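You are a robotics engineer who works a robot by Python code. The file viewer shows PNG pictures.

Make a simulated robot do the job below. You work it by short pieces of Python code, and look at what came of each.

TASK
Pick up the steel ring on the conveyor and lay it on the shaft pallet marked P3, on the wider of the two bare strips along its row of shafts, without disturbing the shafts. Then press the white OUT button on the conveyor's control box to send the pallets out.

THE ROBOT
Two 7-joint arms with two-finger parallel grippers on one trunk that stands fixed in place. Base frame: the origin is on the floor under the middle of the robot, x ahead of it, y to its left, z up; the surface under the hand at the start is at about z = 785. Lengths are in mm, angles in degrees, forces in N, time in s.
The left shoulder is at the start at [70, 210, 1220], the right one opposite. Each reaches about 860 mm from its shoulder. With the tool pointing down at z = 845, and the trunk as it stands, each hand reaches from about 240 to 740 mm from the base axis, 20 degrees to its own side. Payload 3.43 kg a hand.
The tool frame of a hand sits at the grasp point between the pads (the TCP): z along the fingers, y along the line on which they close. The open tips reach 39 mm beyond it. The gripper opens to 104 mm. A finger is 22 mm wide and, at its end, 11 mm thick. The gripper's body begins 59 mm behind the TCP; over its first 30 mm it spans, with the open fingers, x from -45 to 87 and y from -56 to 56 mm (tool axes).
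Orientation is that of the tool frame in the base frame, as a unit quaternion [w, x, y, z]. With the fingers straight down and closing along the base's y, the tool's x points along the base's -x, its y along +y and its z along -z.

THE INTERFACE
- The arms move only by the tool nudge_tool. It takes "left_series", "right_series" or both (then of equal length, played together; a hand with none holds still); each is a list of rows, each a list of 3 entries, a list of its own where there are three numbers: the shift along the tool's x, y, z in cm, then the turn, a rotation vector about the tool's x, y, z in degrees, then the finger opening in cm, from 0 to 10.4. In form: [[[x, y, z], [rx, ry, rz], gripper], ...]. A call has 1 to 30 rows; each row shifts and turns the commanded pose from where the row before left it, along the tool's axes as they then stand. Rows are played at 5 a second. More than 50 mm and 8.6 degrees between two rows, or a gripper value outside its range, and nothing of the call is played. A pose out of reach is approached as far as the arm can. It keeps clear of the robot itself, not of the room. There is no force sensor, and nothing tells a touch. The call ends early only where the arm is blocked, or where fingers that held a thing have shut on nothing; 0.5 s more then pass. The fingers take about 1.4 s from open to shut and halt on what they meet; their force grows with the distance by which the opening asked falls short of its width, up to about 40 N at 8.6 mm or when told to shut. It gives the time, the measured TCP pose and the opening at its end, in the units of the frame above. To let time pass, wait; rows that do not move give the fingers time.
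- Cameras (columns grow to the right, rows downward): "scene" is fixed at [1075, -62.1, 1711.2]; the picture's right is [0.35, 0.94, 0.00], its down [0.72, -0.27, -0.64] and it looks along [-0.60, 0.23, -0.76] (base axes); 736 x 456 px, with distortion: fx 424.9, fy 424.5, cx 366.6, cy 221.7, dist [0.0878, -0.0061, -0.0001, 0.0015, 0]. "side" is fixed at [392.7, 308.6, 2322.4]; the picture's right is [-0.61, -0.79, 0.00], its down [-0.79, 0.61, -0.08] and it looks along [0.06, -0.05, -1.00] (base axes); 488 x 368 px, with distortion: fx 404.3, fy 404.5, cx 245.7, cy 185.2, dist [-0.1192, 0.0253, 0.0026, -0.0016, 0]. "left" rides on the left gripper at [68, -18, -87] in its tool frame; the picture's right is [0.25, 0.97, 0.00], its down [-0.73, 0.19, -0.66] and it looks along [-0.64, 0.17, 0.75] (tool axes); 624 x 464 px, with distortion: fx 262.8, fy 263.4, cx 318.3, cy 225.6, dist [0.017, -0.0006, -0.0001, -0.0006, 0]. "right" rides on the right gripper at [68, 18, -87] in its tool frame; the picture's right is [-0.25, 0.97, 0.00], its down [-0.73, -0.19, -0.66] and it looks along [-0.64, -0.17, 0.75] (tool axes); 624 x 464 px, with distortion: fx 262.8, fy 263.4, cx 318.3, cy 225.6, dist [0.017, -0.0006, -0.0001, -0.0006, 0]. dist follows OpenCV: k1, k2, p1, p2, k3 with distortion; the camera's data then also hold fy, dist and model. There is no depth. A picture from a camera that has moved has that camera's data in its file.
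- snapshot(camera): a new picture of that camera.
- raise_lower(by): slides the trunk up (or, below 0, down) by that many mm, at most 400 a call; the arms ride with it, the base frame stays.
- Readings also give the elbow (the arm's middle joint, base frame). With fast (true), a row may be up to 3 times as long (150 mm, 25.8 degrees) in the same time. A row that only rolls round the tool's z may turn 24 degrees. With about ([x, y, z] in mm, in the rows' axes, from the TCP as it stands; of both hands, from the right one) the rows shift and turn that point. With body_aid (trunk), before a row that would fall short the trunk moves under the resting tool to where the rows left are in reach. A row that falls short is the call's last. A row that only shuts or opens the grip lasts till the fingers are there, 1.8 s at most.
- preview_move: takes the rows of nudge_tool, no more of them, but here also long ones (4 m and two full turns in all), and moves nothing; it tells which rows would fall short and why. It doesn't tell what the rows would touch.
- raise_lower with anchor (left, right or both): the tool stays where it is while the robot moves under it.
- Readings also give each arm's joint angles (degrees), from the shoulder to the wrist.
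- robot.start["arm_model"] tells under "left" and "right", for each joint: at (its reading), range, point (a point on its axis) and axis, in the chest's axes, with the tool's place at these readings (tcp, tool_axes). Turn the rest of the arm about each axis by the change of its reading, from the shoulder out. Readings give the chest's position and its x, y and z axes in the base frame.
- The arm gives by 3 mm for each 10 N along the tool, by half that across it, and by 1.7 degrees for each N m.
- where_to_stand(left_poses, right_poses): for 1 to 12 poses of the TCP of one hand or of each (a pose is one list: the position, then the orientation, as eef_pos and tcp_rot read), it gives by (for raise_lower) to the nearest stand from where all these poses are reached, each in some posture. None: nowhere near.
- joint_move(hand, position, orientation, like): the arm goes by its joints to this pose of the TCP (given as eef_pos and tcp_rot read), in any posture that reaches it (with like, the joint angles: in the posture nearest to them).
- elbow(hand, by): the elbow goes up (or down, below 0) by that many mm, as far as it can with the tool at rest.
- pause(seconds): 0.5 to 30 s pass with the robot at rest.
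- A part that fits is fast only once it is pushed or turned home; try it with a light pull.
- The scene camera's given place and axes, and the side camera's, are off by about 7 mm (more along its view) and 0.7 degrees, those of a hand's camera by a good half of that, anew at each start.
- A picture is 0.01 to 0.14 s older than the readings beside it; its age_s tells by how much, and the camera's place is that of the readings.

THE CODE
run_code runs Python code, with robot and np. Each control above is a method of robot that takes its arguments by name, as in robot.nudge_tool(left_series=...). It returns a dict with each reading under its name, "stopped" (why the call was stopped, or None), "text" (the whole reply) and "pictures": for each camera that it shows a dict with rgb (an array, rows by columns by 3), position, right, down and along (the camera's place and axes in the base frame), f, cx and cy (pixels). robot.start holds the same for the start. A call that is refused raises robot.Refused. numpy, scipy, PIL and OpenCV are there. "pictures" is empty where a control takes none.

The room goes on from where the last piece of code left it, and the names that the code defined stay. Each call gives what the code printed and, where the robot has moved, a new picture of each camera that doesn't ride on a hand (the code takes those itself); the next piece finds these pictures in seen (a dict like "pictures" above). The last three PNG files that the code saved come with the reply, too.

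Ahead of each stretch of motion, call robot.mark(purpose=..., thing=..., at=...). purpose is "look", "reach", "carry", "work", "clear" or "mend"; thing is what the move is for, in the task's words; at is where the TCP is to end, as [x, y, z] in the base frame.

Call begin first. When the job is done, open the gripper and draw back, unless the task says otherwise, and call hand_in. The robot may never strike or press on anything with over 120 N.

Request:
begin()

```text
The code runs in /workdir/runs/start0.
time: 0.0
left_eef_pos: [403.0, 475.7, 1145.2]
left_tcp_rot: [-0.001, 0.001, 1.0, -0.001]
left_opening: 104.0
left_joint angles: [-13.5, 135.3, 4.1, 102.6, -64.6, 39.2, 119.2]
left_elbow: [155.8, 458.7, 1460.8]
right_eef_pos: [513.1, 39.7, 1195.8]
right_tcp_rot: [-0.001, 0.0, 1.0, -0.001]
right_opening: 104.2
right_joint angles: [146.7, -11.6, -142.8, 81.2, -25.8, 62.9, -166.1]
right_elbow: [275.4, -121.7, 1493.6]
trunk travel left (down, up): [-715.0, 225.0]
chest position: [4.8, 1.7, 1219.8]
chest axes: [[1.0, -0.0004, -0.0033], [0.0004, 1.0, -0.0022], [0.0033, 0.0022, 1.0]]
at 0 s; pictures: scene, side
```

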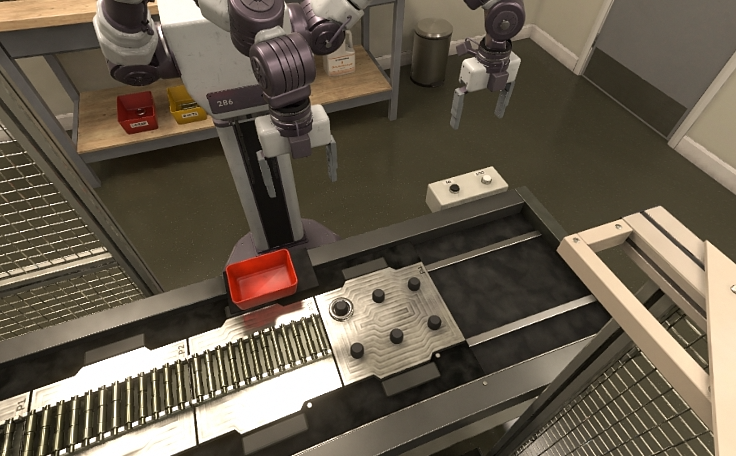

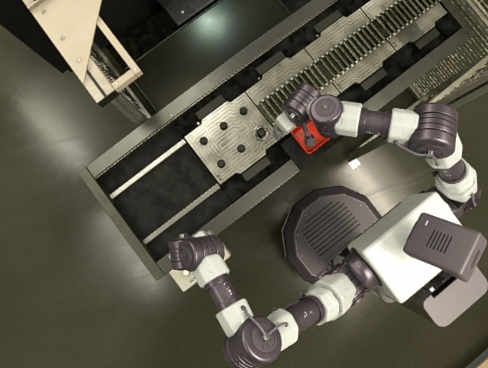

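```python
from PIL import Image
import cv2
print(robot.start.keys())
print(robot.start['arm_model'])
P={}
for c in ['scene','side','left','right']:
    r=robot.snapshot(camera=c)
    P[c]=r['pictures'][c]
    print(c,{k:v for k,v in P[c].items() if k!='rgb'})
def save(img,name,s=2,box=None):
    im=Image.fromarray(img)
    if box: im=im.crop(box)
    im=im.resize((int(im.width*s),int(im.height*s)),Image.LANCZOS)
    im.save(name)
save(P['scene']['rgb'],'scene.png',2)
save(P['left']['rgb'],'left.png',2)
save(P['right']['rgb'],'right.png',2)
```

```text
dict_keys(['stopped', 'text', 'time', 'left_eef_pos', 'left_tcp_rot', 'left_opening', 'left_joint angles', 'left_elbow', 'right_eef_pos', 'right_tcp_rot', 'right_opening', 'right_joint angles', 'right_elbow', 'trunk travel left (down, up)', 'chest position', 'chest axes', 'pictures', 'arm_model'])
{'left': {'at': [-13.49, 135.3, 4.14, 102.64, -64.64, 39.25, 119.2], 'range': [[-66.0, 170.0], [-23.0, 147.0], [-147.0, 147.0], [2.0, 144.0], [-84.0, 84.0], [-115.0, 115.0], [-172.0, 172.0]], 'point': [[65.9, 136.1, 0.8], [65.9, 206.8, 0.9], [83.4, 281.6, 74.8], [153.8, 454.5, 241.7], [371.0, 429.5, 187.9], [394.7, 471.6, 129.6], [395.0, 471.8, 74.6]], 'axis': [[0.0, -1.0, -0.0022], [0.9732, 0.0005, -0.23], [-0.1635, -0.7018, -0.6934], [-0.0911, 0.7105, -0.6977], [-0.3745, -0.6737, -0.6372], [-0.8729, 0.488, -0.0029], [-0.0054, -0.0036, 1.0]], 'slides': [False, False, False, False, False, False, False], 'tcp': [395.8, 472.3, -69.9], 'tool_axes': [[-1.0, 0.0001, -0.0054], [0.0, 1.0, 0.0036], [0.0054, 0.0036, -1.0]]}, 'right': {'at': [146.72, -11.56, -142.84, 81.24, -25.82, 62.91, -166.14], 'range': [[-66.0, 170.0], [-23.0, 147.0], [-147.0, 147.0], [2.0, 144.0], [-84.0, 84.0], [-115.0, 115.0], [-172.0, 172.0]], 'point': [[65.9, -141.6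, 0.1], [65.9, -212.2, 0.0], [122.9, -191.1, 87.5], [274.1, -123.8, 275.4], [438.2, 17.0, 212.4], [503.9, 33.2, 178.3], [504.2, 33.4, 123.3]], 'axis': [[0.0, -1.0, -0.0022], [0.8378, 0.0012, -0.546], [0.5349, 0.1986, 0.8213], [-0.5932, 0.7804, 0.1977], [0.437, 0.106, 0.8932], [-0.2395, 0.9709, 0.002], [0.0057, 0.0034, -1.0]], 'slides': [False, False, False, False, False, False, False], 'tcp': [505.0, 33.9, -21.2], 'tool_axes': [[-1.0, 0.0001, -0.0057], [0.0001, 1.0, 0.0034], [0.0057, 0.0034, -1.0]]}}
scene {'position': array([1075. ,  -62.1, 1711.2]), 'right': array([0.352, 0.936, 0.   ]), 'down': array([ 0.7155, -0.2691, -0.6447]), 'along': array([-0.6034,  0.2269, -0.7644]), 'f': 424.9, 'cx': 366.6, 'cy': 221.7, 'fy': 424.5, 'dist': array([ 0.0878, -0.0061, -0.0001,  0.0015,  0.    ]), 'model': 'radial', 'age_s': 0.125}
side {'position': array([ 392.7,  308.6, 2322.4]), 'right': array([-0.6137, -0.7896,  0.    ]), 'down': array([-0.7872,  0.6119, -0.0765]), 'along': array([ 0.0604, -0.047 , -0.9971]), 'f': 404.3, 'cx': 245.7, 'cy': 185.2, 'fy': 404.5, 'dist': array([-0.1192,  0.0253,  0.0026, -0.0016,  0.    ]), 'model': 'radial', 'age_s': 0.106}
left {'position': array([ 335.8,  458.1, 1232.3]), 'right': array([-0.2536,  0.9673,  0.0023]), 'down': array([0.7309, 0.1902, 0.6554]), 'along': array([ 0.6336,  0.1679, -0.7552]), 'f': 262.8, 'cx': 318.3, 'cy': 225.6, 'fy': 263.4, 'dist': array([ 0.017 , -0.0006, -0.0001, -0.0006,  0.    ]), 'model': 'radial', 'age_s': 0.131}
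right {'position': array([ 444.4,   57. , 1282.7]), 'right': array([2.531e-01, 9.675e-01, 5.000e-04]), 'down': array([ 0.7293, -0.1912,  0.6569]), 'along': array([ 0.6357, -0.1659, -0.7539]), 'f': 262.8, 'cx': 318.3, 'cy': 225.6, 'fy': 263.4, 'dist': array([ 0.017 , -0.0006, -0.0001, -0.0006,  0.    ]), 'model': 'radial', 'age_s': 0.101}
at 0 s; pictures: scene.png, left.png, right.png
```

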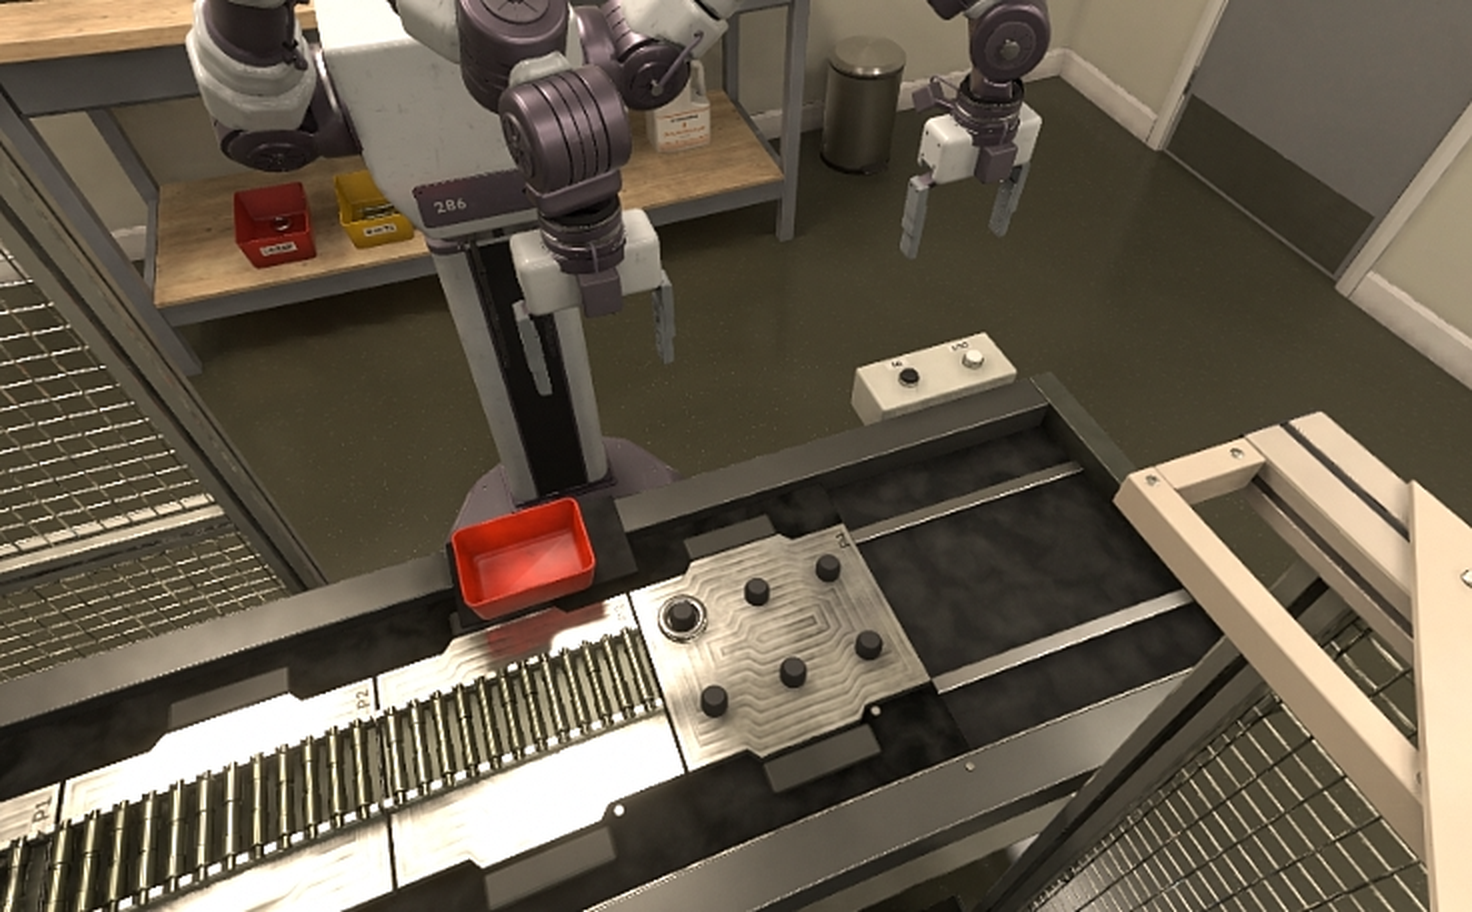

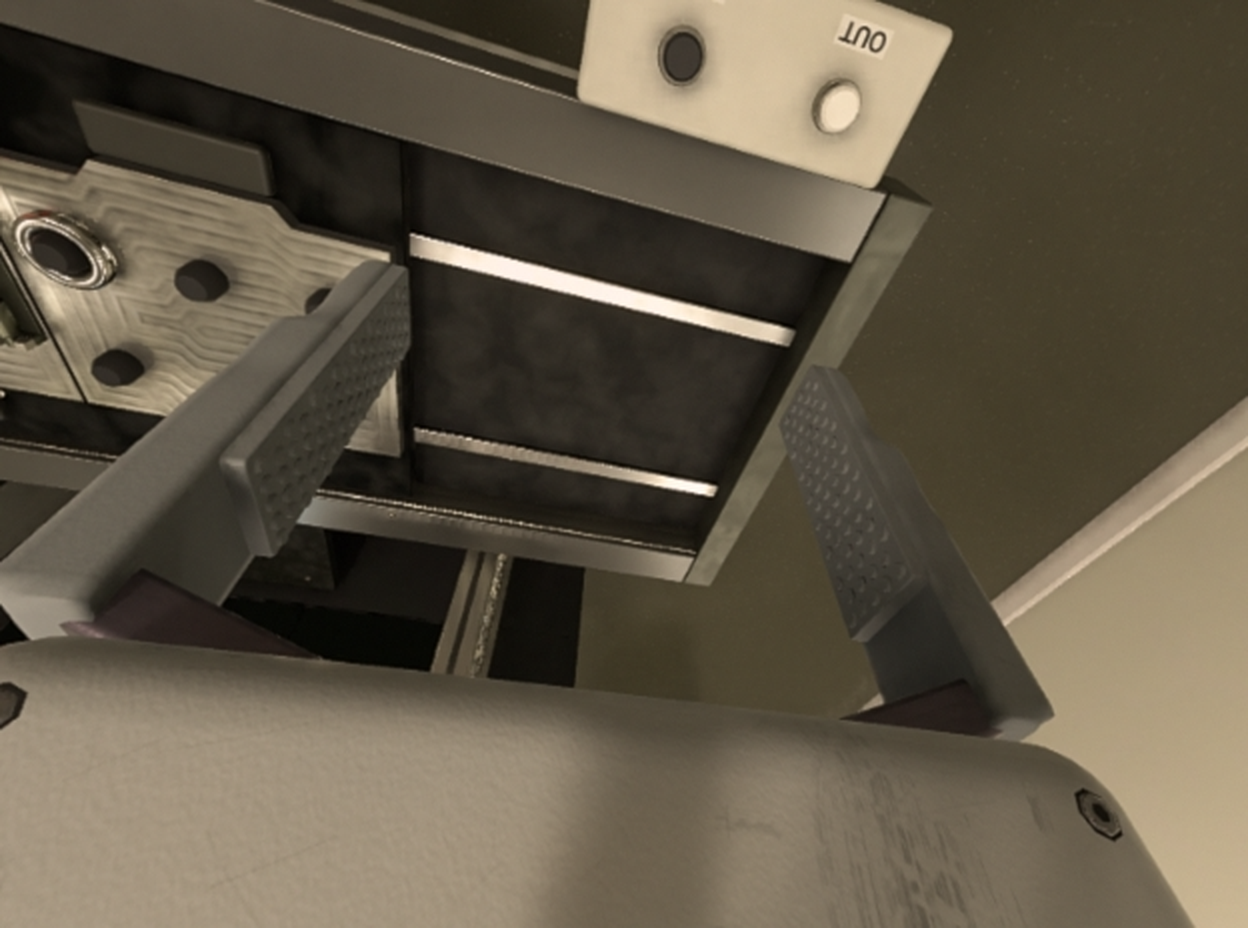

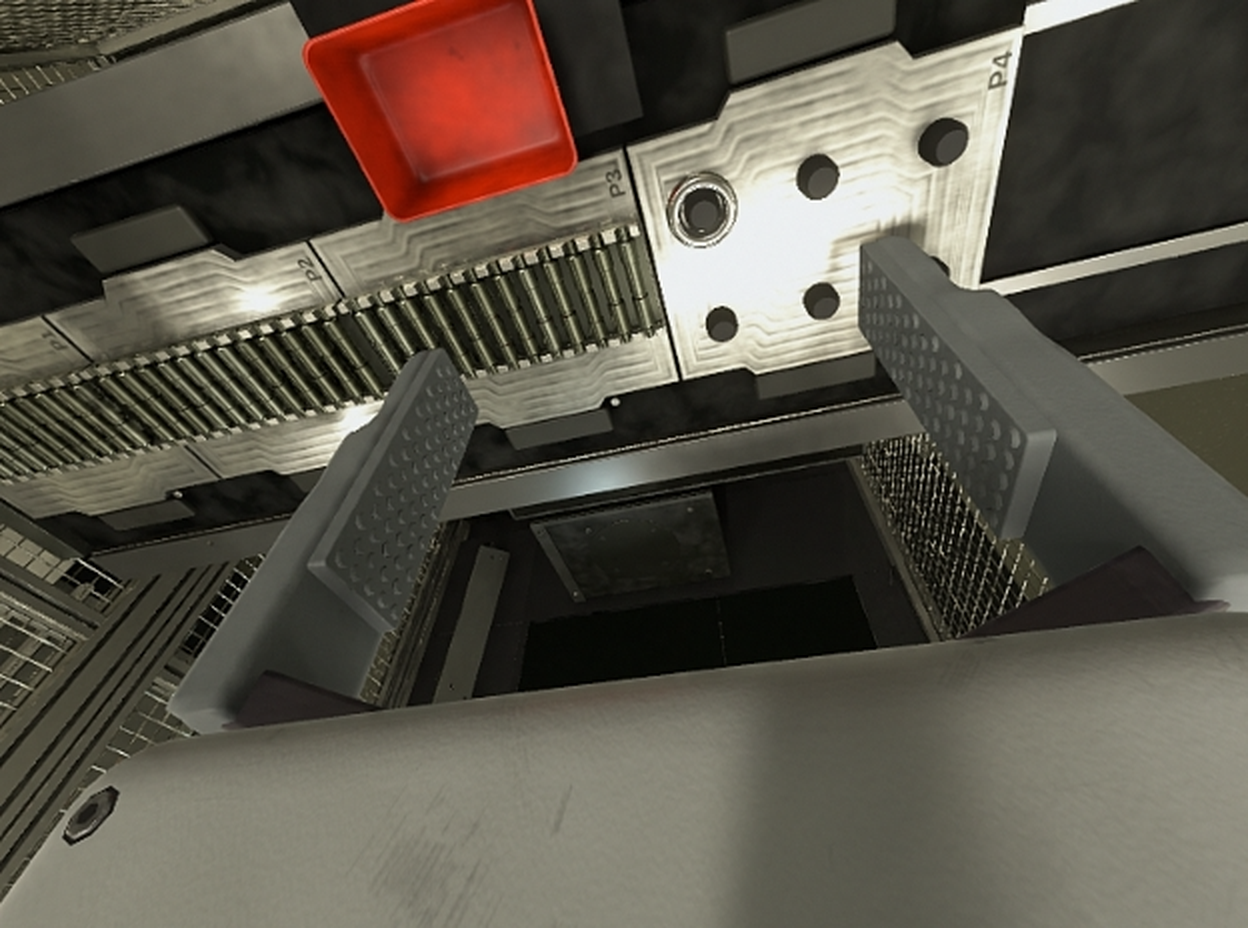

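```python
save(P['scene']['rgb'],'a.png',5,(170,230,480,456))
save(P['right']['rgb'],'b.png',5,(130,0,430,250))
save(P['side']['rgb'],'c.png',6,(160,20,380,210))
```

```text
at 0 s; pictures: a.png, b.png, c.png
```

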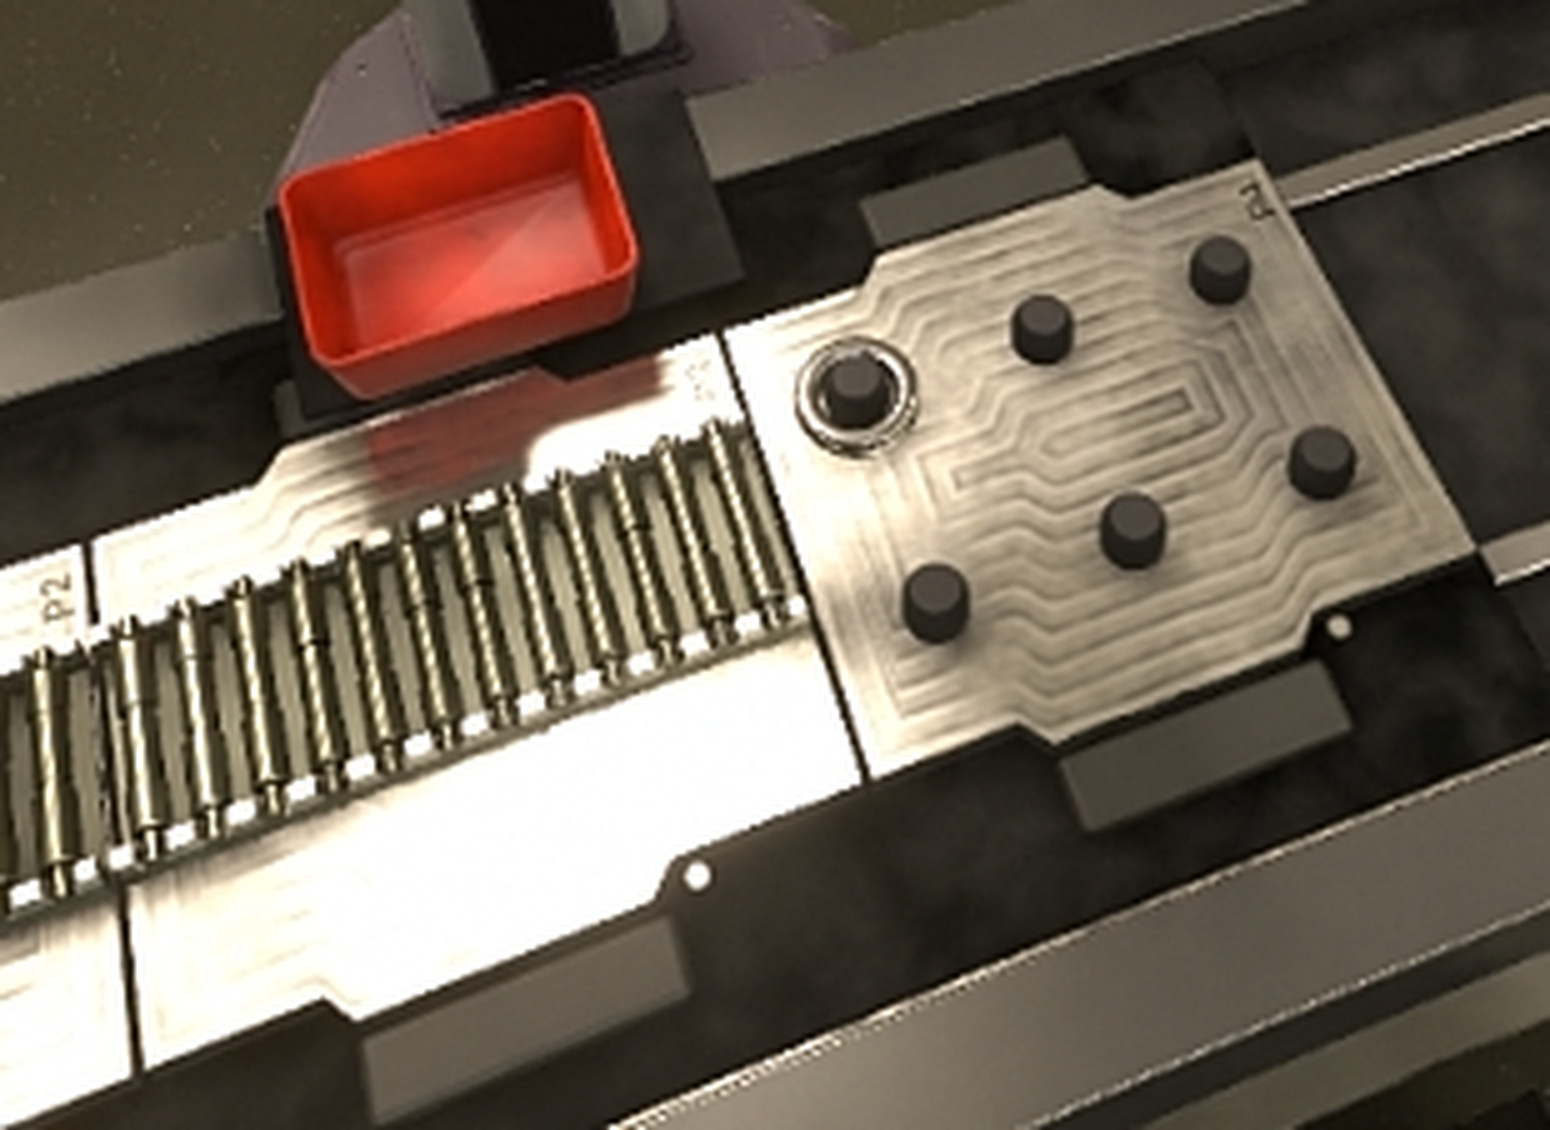

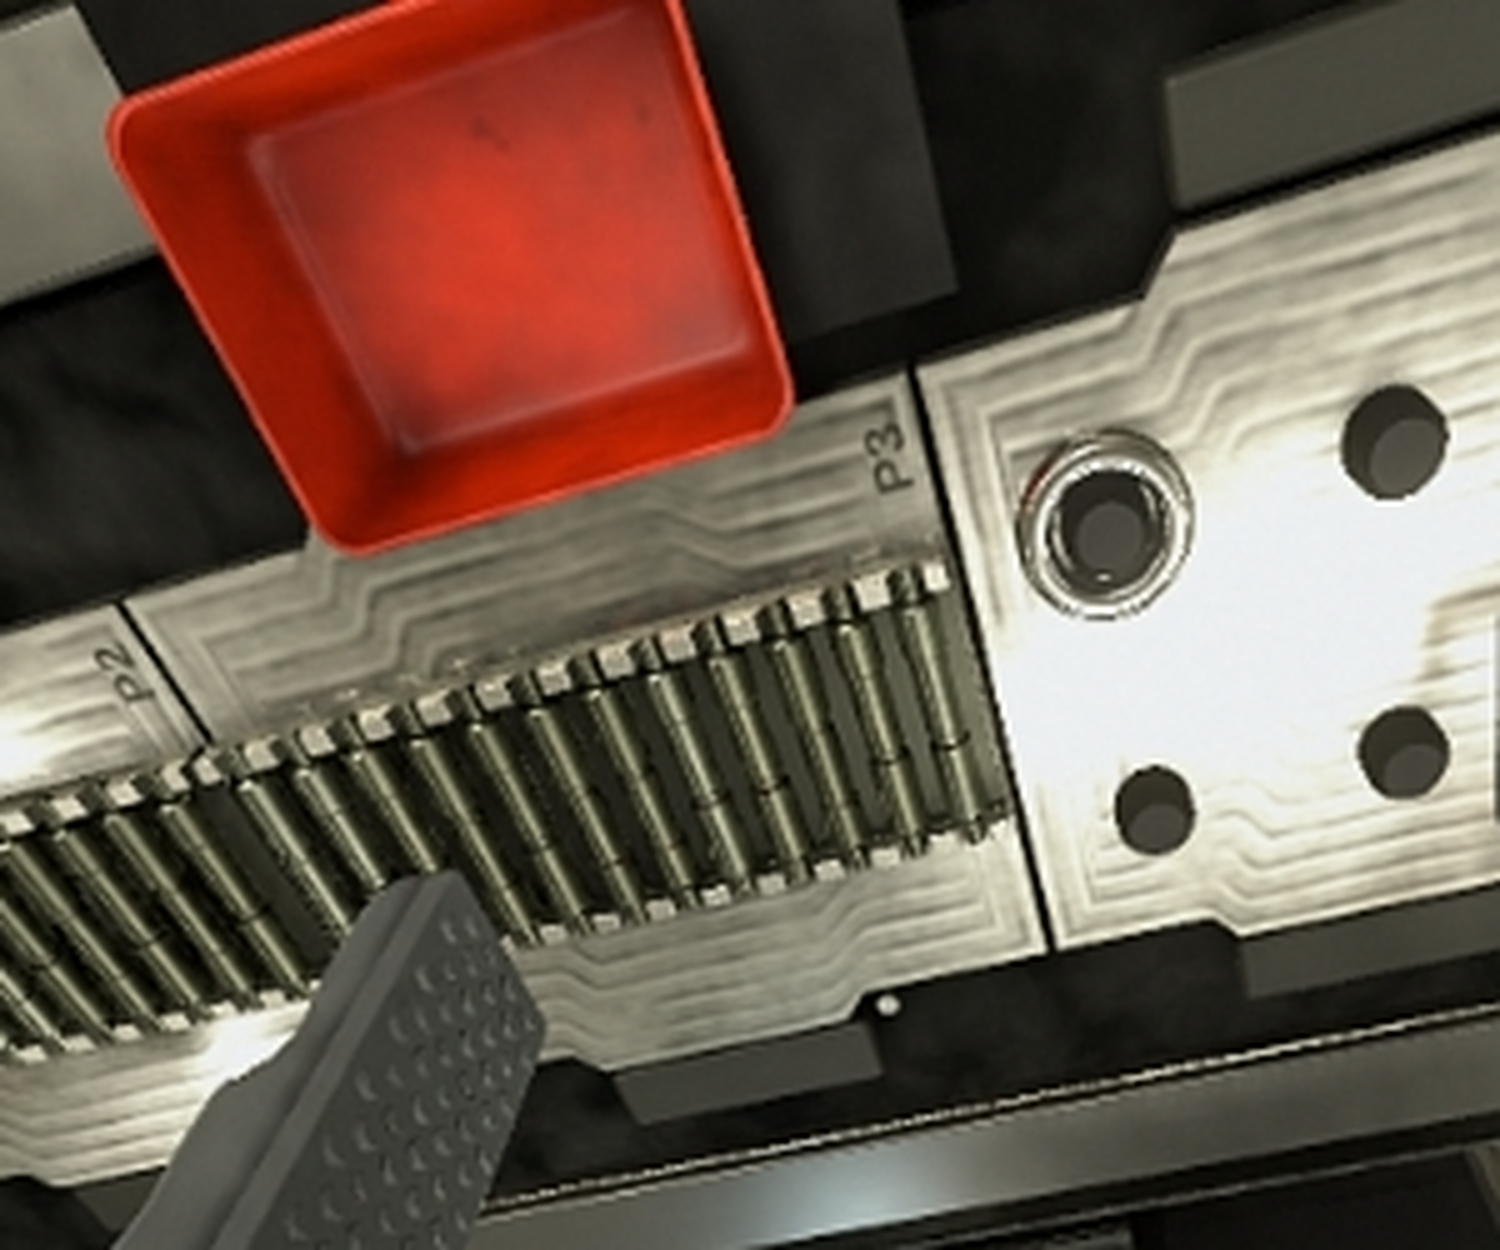

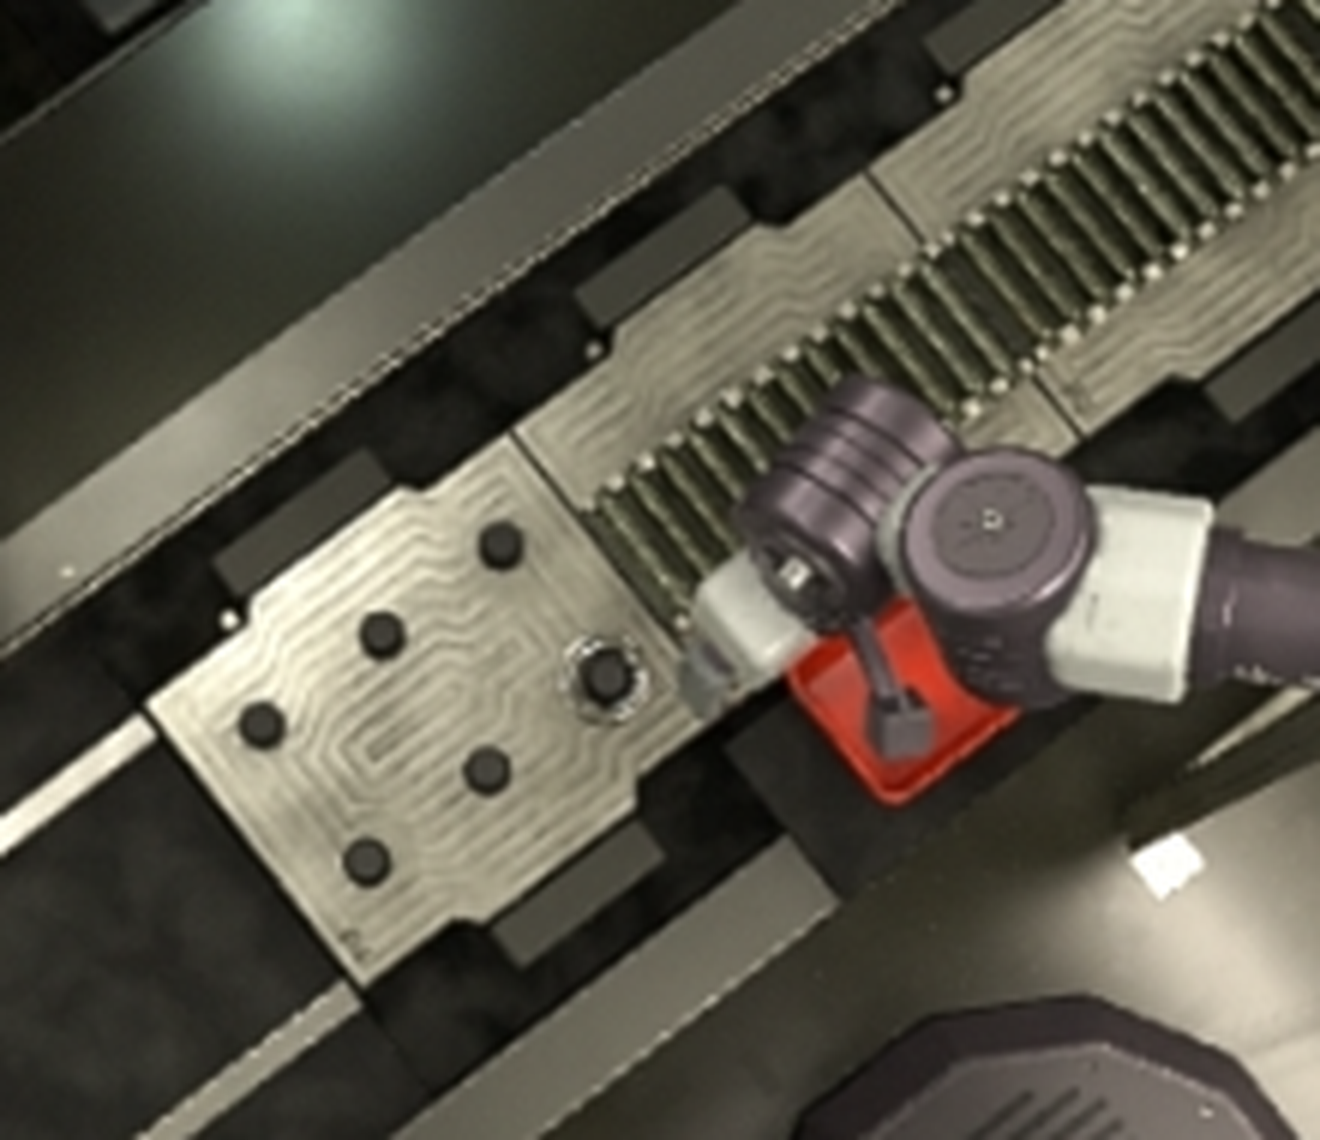

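```python
from scipy.spatial.transform import Rotation as Rot
from scipy.optimize import least_squares
def KR(p):
    K=np.array([[p['f'],0,p['cx']],[0,p.get('fy',p['f']),p['cy']],[0,0,1]])
    R=np.array([p['right'],p['down'],p['along']])
    return K,R
def ray(p,uv):
    K,R=KR(p)
    n=cv2.undistortPoints(np.array([[uv]],float),K,np.array(p['dist'],float))[0,0]
    d=R.T@np.array([n[0],n[1],1]); return np.array(p['position'],float),d/np.linalg.norm(d)
def proj(p,X):
    K,R=KR(p); X=np.atleast_2d(np.array(X,float))
    c=(X-np.array(p['position']))@R.T
    return cv2.projectPoints(c.reshape(-1,1,3),np.zeros(3),np.zeros(3),K,np.array(p['dist'],float))[0][:,0]
def onz(p,uv,z):
    o,d=ray(p,uv); return o+d*(z-o[2])/d[2]
def tri(obs):
    A=np.zeros((3,3));b=np.zeros(3)
    for p,uv in obs:
        o,d=ray(p,uv);M=np.eye(3)-np.outer(d,d);A+=M;b+=M@o
    X=np.linalg.solve(A,b)
    return X,[np.round(proj(p,X)[0]-uv,1) for p,uv in obs]
def px(x,y,s,o=(0,0)): return np.array([(x+.5)/s-.5+o[0],(y+.5)/s-.5+o[1]])
A=lambda x,y:('scene',px(x,y,5,(170,230)))
B=lambda x,y:('right',px(x,y,5,(130,0)))
C=lambda x,y:('side',px(x,y,6,(160,20)))
L=lambda x,y:('left',px(x,y,2))
R2=lambda x,y:('right',px(x,y,2))
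S2=lambda x,y:('scene',px(x,y,2))
F={
'peg_ring':[A(857,379),B(1106,535),C(605,676)],
'peg2':[A(1044,316),B(1401,456),C(486,770),L(196,286)],
'peg3':[A(1223,257),R2(950,147),C(366,862)],
'peg4':[A(937,588),B(1156,827),C(500,544),L(108,372)],
'peg5':[A(1137,517),B(1411,769),C(381,634)],
'peg6':[A(1325,448),C(260,724)],
'dotP3':[A(697,875),B(888,1005),C(594,350)],
'dotP4':[A(1339,626),C(229,620)],
'P34near':[A(720,333),B(913,366)],
'P34far':[A(868,780),B(1052,950),C(511,431),L(83,402)],
'P23near':[A(85,543),B(118,600),C(1083,440)],
'P23far':[A(137,1078),C(866,173),R2(217,477)],
'P4near':[A(1256,160),R2(1022,28),C(365,985)],
'P4far':[A(1477,550),C(146,708),L(398,455)],
'out':[S2(973,357),L(840,107)],
'in':[S2(909,375),L(682,56)],
}
for k,v in F.items():
    X,e=tri([(P[c],uv) for c,uv in v]);print(k,X.round(1),e)
```

```text
peg_ring [597.9  67.  824.1] [array([5.4, 0.1]), array([-3.7,  4.6]), array([2.5, 1.2])]
peg2 [597.3 162.4 824.1] [array([ 5.8, -0.1]), array([-4.3,  4.1]), array([2.4, 1. ]), array([-1.5, -0.6])]
peg3 [596.8 255.8 828.1] [array([ 5.6, -1.1]), array([-6. ,  4.8]), array([2.7, 0.8])]
peg4 [706.6  67.4 823.7] [array([5.7, 0.4]), array([-3.3,  2.7]), array([2.2, 1. ]), array([-0.2, -0. ])]
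peg5 [706.3 162.1 825.3] [array([ 5.7, -0.2]), array([-4. ,  2.9]), array([2.2, 1. ])]
peg6 [708.8 251.5 830.2] [array([5.1, 0.6]), array([ 3. , -0.3])]
dotP3 [776.6 -62.5 801.2] [array([5.7, 1.1]), array([-2.9,  2.3]), array([1.8, 1.2])]
dotP4 [778.4 225.7 810.9] [array([5.4, 0.8]), array([ 3. , -0.3])]
P34near [532.5  13.8 796.4] [array([ 4.1, -0.6]), array([-6.1,  0.6])]
P34far [766.1  14.6 804.7] [array([5.8, 0.4]), array([-3.2,  3.2]), array([1.7, 1.2]), array([-0.1, -1. ])]
P23near [ 537.8 -281.6  795.8] [array([4.7, 1.2]), array([-2.3,  2.9]), array([1.9, 0.7])]
P23far [ 731.  -287.9  919.3] [array([-21.3, -36.8]), array([13.7, -6.4]), array([75.5,  6.1])]
P4near [538.8 302.5 810. ] [array([ 5.2, -1.3]), array([-6.8,  6.1]), array([2.7, 0.6])]
P4far [766.4 302.8 802.4] [array([5.7, 1.1]), array([2.9, 0.1]), array([-0.7, -0.1])]
out [353.9 589.8 837.9] [array([ 2.6, -0.5]), array([-4. , -4.3])]
in [353.8 486.5 835.2] [array([2.6, 0.1]), array([-4.1, -5.6])]
at 0 s; pictures: none, as the robot has not moved
```

```python
def quatR(q): return Rot.from_quat([q[1],q[2],q[3],q[0]]).as_matrix()
def view(p,name,s,box,pts=None,col=(0,255,0)):
    im=Image.fromarray(p['rgb']).crop(box); im=np.array(im.resize((int(im.width*s),int(im.height*s)),Image.BICUBIC))
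    if pts is not None:
        for uv in proj(p,pts):
            cv2.circle(im,(int(round((uv[0]-box[0]+.5)*s-.5)),int(round((uv[1]-box[1]+.5)*s-.5))),2,col,-1)
    Image.fromarray(im).save(name)
def tips(st,h):
    T=np.array(st[h+'_eef_pos']);R=quatR(st[h+'_tcp_rot']);o=st[h+'_opening']/2
    return np.array([T+R@np.array([x,sg*(o+y),39]) for sg in(-1,1) for x in(-11,11) for y in(0,11)])
st=robot.start
tp=np.vstack([tips(st,'left'),tips(st,'right')])
view(P['scene'],'a.png',5,(240,40,540,220),tp)
view(P['right'],'b.png',3,(100,80,560,380),tips(st,'right'))
view(P['left'],'c.png',3,(100,80,560,380),tips(st,'left'))
```

```text
at 0 s; pictures: a.png, b.png, c.png
```

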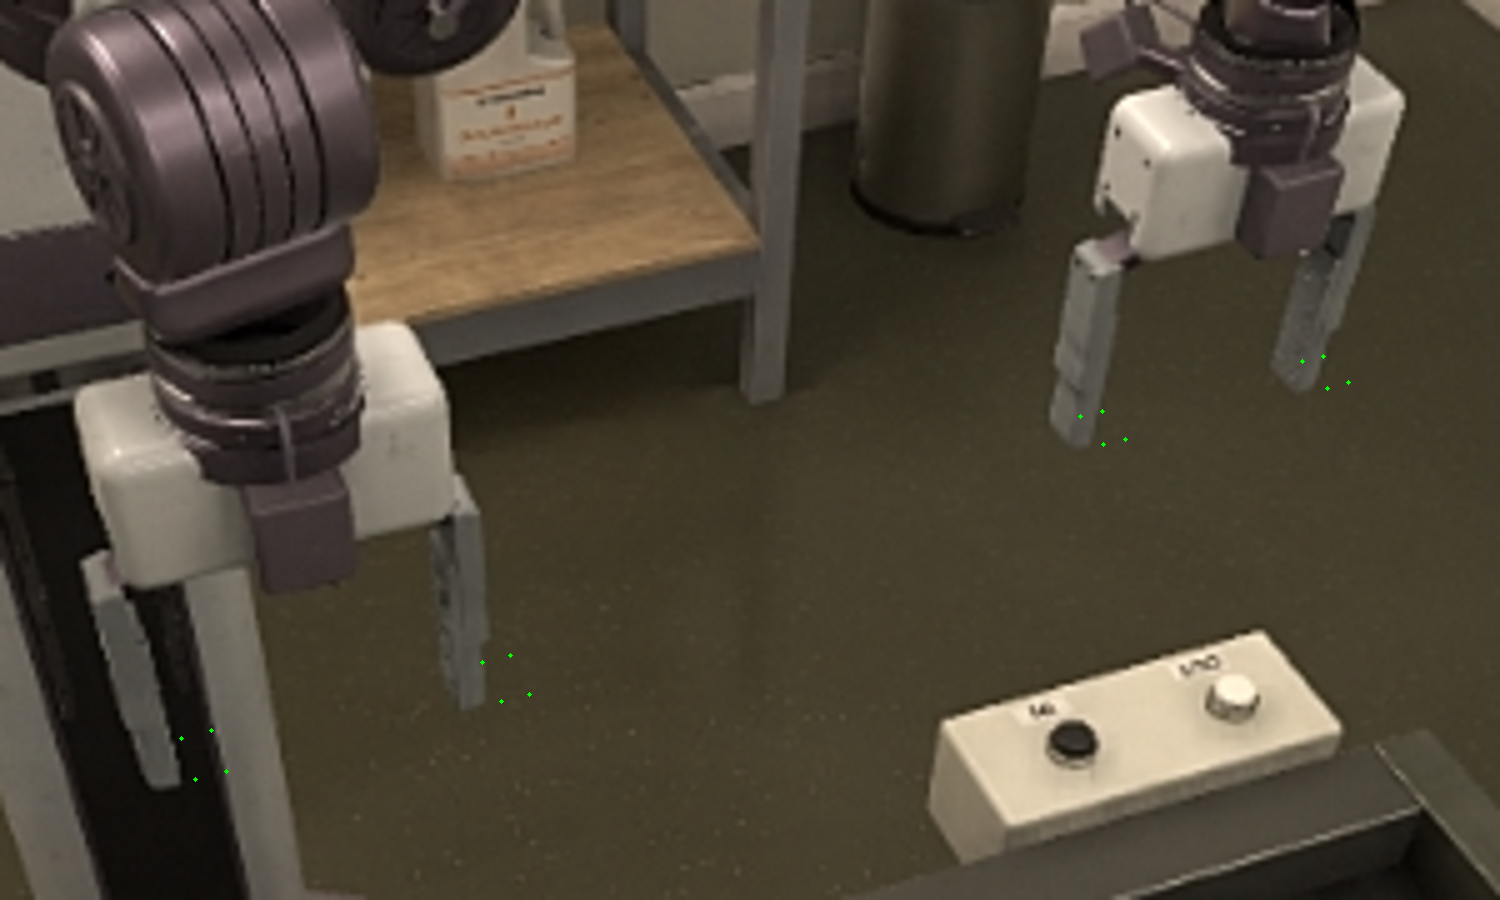

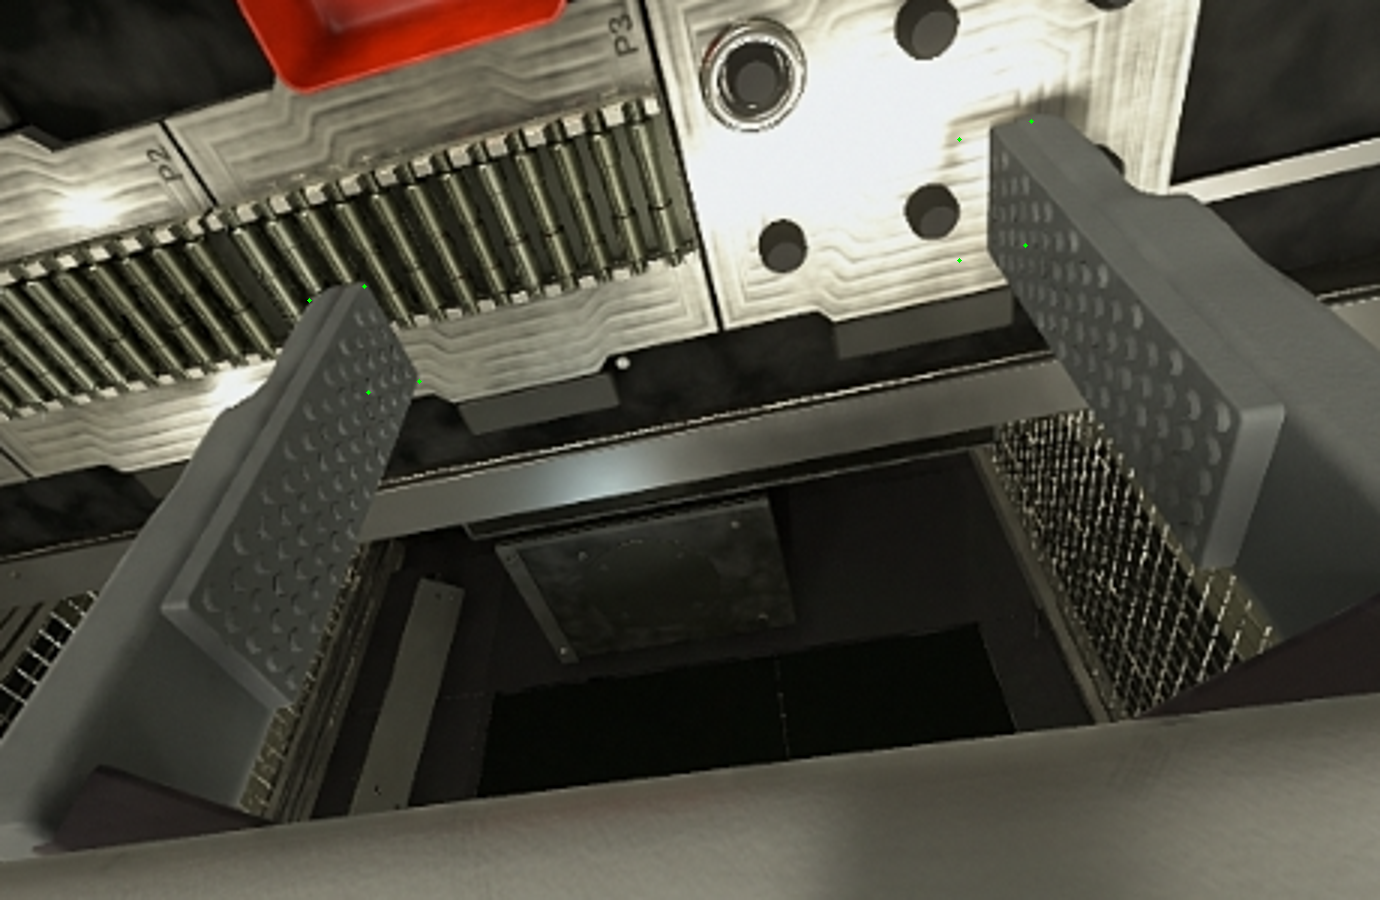

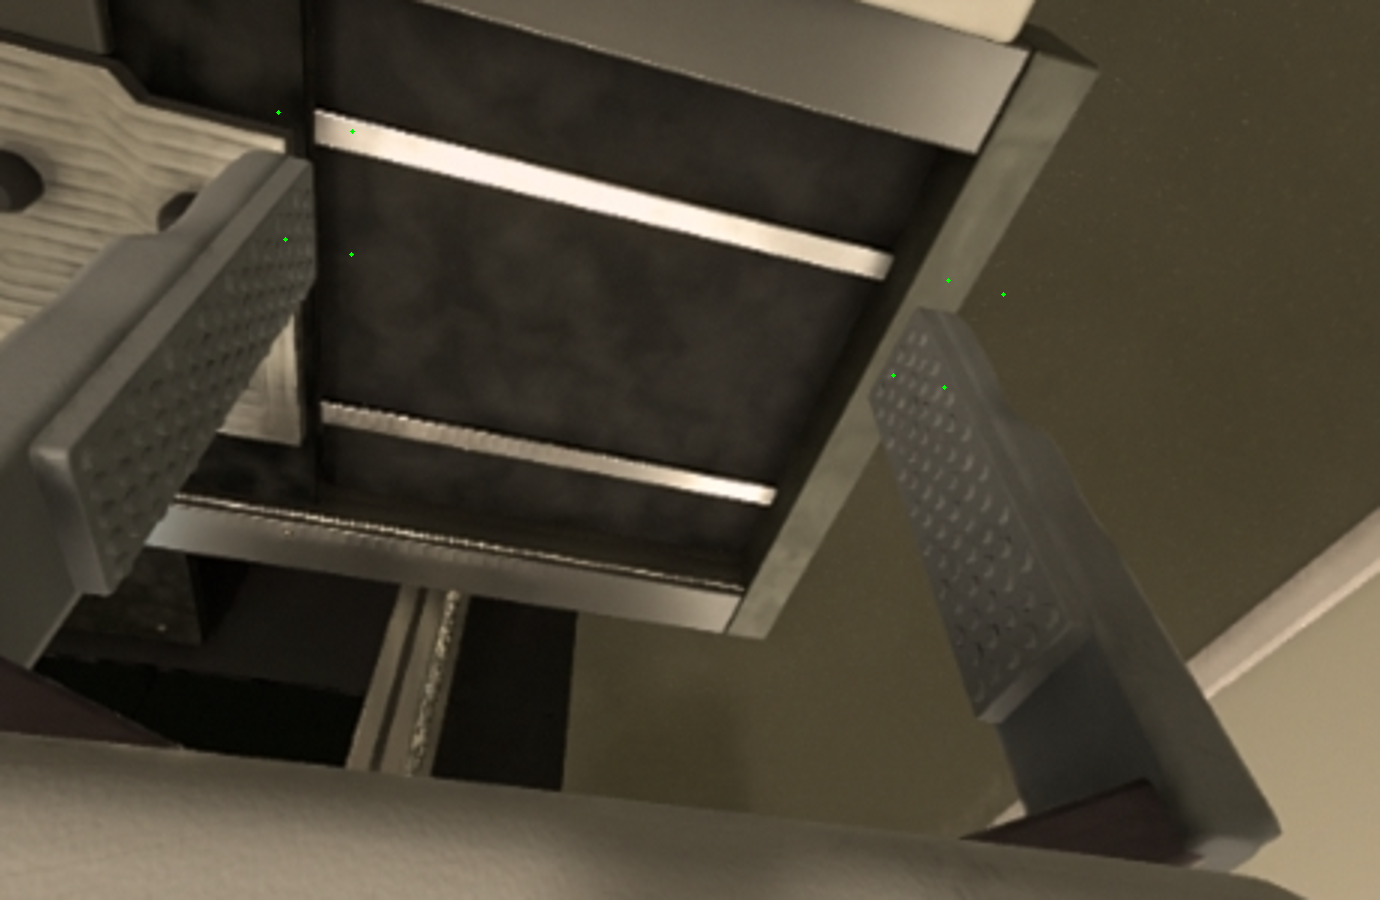

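```python
F['P23far']=[A(137,1078),C(866,173)]
def corr(p,d):
    q=dict(p);K,R=KR(p)
    U,_,Vt=np.linalg.svd(R);R=U@Vt
    q['position']=np.array(p['position'])+R.T@d[:3]
    R2_=Rot.from_rotvec(np.radians(d[3:])).as_matrix()@R
    q['right'],q['down'],q['along']=R2_
    return q
cams=['scene','side','left','right']
h3=lambda x,y:px(x,y,3,(100,80))
fing={'right':[((1,-1,0),h3(364,285)),((-1,-1,0),h3(419,377)),((1,-1,1),h3(189,609)),((-1,-1,1),h3(290,706)),
 ((1,1,0),h3(991,129)),((-1,1,0),h3(988,247)),((1,1,1),h3(1243,410)),((-1,1,1),h3(1200,567))],
 'left':[((1,-1,0),h3(310,160)),((-1,-1,0),h3(316,277)),((1,-1,1),h3(68,452)),((-1,-1,1),h3(108,592)),
 ((1,1,0),h3(920,308)),((-1,1,0),h3(868,400)),((1,1,1),h3(1072,624)),((-1,1,1),h3(980,716))]}
s5=lambda x,y:px(x,y,5,(240,40))
def toolpt(st,h,v): return np.array(st[h+'_eef_pos'])+quatR(st[h+'_tcp_rot'])@np.array(v,float)
known=[('scene',s5(164,785),toolpt(st,'right',[-11,-57.5,39])),('scene',s5(471,706),toolpt(st,'right',[-11,57.5,39])),
('scene',s5(1083,444),toolpt(st,'left',[-11,-57.5,39])),('scene',s5(1307,389),toolpt(st,'left',[-11,57.5,39]))]
camof={c:c for c in cams}
groups=[['peg_ring','peg2','peg3','peg4','peg5','peg6'],['P34near','P34far','P23near','P23far','P4near','P4far']]
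def BA(verbose=True):
    keys=list(F)
    X0=np.array([tri([(P[c],uv) for c,uv in F[k]])[0] for k in keys])
    def res(x):
        D={c:x[6*i:6*i+6] for i,c in enumerate(cams)}
        Q={k:corr(P[k],D[camof[k]]) for k in camof}
        w,zb,zt=x[24:27];X=x[27:].reshape(-1,3);r=[]
        for k,Xk in zip(keys,X):
            for c,uv in F[k]: r+=list((proj(Q[c],Xk)[0]-uv)/0.5)
        for h in fing:
            for (a,b,c),uv in fing[h]:
                r+=list((proj(Q[h],toolpt(st,h,[a*w,b*52,zb if c else zt]))[0]-uv)/1.2)
        for c,uv,Xk in known: r+=list((proj(Q[c],Xk)[0]-uv)/0.6)
        for g in groups:
            z=np.array([X[keys.index(k),2] for k in g]); r+=list((z-z.mean())/0.7)
        for c in cams:
            s=np.array([7,7,10,.7,.7,.7])*(1 if c in('scene','side') else .55); r+=list(D[c]/s)
        r+=[(w-10.7)/.5,(zt-38.7)/.5]
        return np.array(r)
    sol=least_squares(res,np.r_[np.zeros(24),11,-20,39,X0.ravel()],loss='soft_l1')
    x=sol.x;D={c:x[6*i:6*i+6] for i,c in enumerate(cams)}
    Q={k:corr(P[k],D[camof[k]]) for k in camof}
    sd=np.sqrt(np.diag(np.linalg.inv(sol.jac.T@sol.jac)))
    XX=dict(zip(keys,x[27:].reshape(-1,3)))
    if verbose:
        for c in cams: print(c,D[c].round(2))
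        print(x[24:27],sol.cost)
        for i,k in enumerate(keys): print(k,XX[k].round(1),sd[27+3*i:30+3*i].round(1),[tuple(float(a) for a in (proj(Q[c],XX[k])[0]-uv).round(1)) for c,uv in F[k]])
    return D,Q,XX
D,Q,XX=BA()
```

```text
scene [10.22 -7.81  6.26  0.31 -0.34 -0.06]
side [ 1.45  0.75 11.86  0.33 -0.26  0.3 ]
left [ 5.66 -3.78  1.56 -0.24  0.05 -0.05]
right [-2.01  0.76  6.72 -0.41  0.03  0.18]
[ 10.37060015 -29.3133458   38.54249455] 20.031505304955836
peg_ring [593.   71.5 819.7] [1.6 1.2 2.4] [(-0.2, 0.2), (0.3, 0.1), (0.5, 0.4)]
peg2 [593.4 166.9 819.3] [1.5 1.3 2.3] [(0.2, 0.3), (0.6, -0.1), (0.0, -0.0), (-0.9, 0.0)]
peg3 [593.3 261.4 819.8] [1.6 1.5 2.4] [(0.3, 0.0), (-0.2, -0.2), (-0.1, -0.0)]
peg4 [701.4  72.1 819.6] [1.8 1.3 2.3] [(-0.1, 0.2), (0.3, -0.4), (0.2, 0.0), (-0.1, 0.3)]
peg5 [702.1 166.7 819.7] [1.8 1.4 2.4] [(-0.2, 0.2), (0.2, -0.2), (-0.1, -0.1)]
peg6 [701.4 260.9 819.7] [1.9 1.7 2.4] [(0.0, 0.1), (0.1, 0.2)]
dotP3 [770.4 -56.5 798.6] [2.2 1.6 3. ] [(0.1, 0.0), (-0.2, 0.1), (0.1, 0.2)]
dotP4 [771.2 234.9 800.2] [2.1 1.9 4.2] [(0.1, 0.0), (0.3, -0.0)]
P34near [533.7  20.9 799.3] [1.7 1.2 2.6] [(-0.0, -0.3), (0.0, 0.1)]
P34far [760.4  19.6 799.9] [2.1 1.4 2.6] [(-0.1, 0.1), (-0.2, 0.5), (-0.2, 0.2), (0.4, -0.9)]
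P23near [ 534.2 -272.   799.3] [2.  2.5 2.6] [(0.1, -0.1), (-0.1, 0.1), (-0.2, -0.0)]
P23far [ 761.3 -272.8  799.3] [2.5 2.5 2.7] [(-0.1, -0.2), (-0.4, -0.4)]
P4near [535.1 309.3 799.6] [1.6 1.7 2.6] [(0.3, -0.0), (-0.3, -0.1), (-0.4, 0.1)]
P4far [760.  309.4 799.1] [2.  1.5 2.6] [(-0.1, -0.3), (0.2, -0.5), (0.2, 0.3)]
out [352.3 602.8 830.2] [1.4 1.9 4. ] [(-0.1, 0.0), (0.0, 0.0)]
in [352.8 497.4 831.7] [1.3 1.1 3.5] [(-0.2, -0.0), (0.0, 0.0)]
at 0 s; pictures: none, as the robot has not moved
```

```python
def ortho(p,z,xr,yr,s,name=None,grid=20):
    xs=np.arange(xr[0],xr[1],1/s);ys=np.arange(yr[0],yr[1],1/s)
    Y,X=np.meshgrid(ys,xs)
    uv=proj(p,np.c_[X.ravel(),Y.ravel(),np.full(X.size,z)]).reshape(X.shape+(2,)).astype(np.float32)
    im=cv2.remap(p['rgb'],uv[...,0],uv[...,1],cv2.INTER_CUBIC)
    for x in range(int(np.ceil(xr[0]/grid)*grid),int(xr[1]),grid):
        r=int((x-xr[0])*s);cv2.putText(im,str(x),(0,r+4),0,.4,(0,255,255),1)
        for y in range(int(np.ceil(yr[0]/grid)*grid),int(yr[1]),grid):
            c=int((y-yr[0])*s);cv2.circle(im,(c,r),1,(0,120,255),-1)
    for y in range(int(np.ceil(yr[0]/grid)*grid),int(yr[1]),grid):
        c=int((y-yr[0])*s);cv2.putText(im,str(y),(c-12,10),0,.4,(0,255,255),1)
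    if name: Image.fromarray(im).save(name)
    return im
for c,n in zip(['scene','right','side'],'abc'): ortho(Q[c],799.5,(420,830),(-310,140),3,n+'.png')
```

```text
at 0 s; pictures: a.png, b.png, c.png
```

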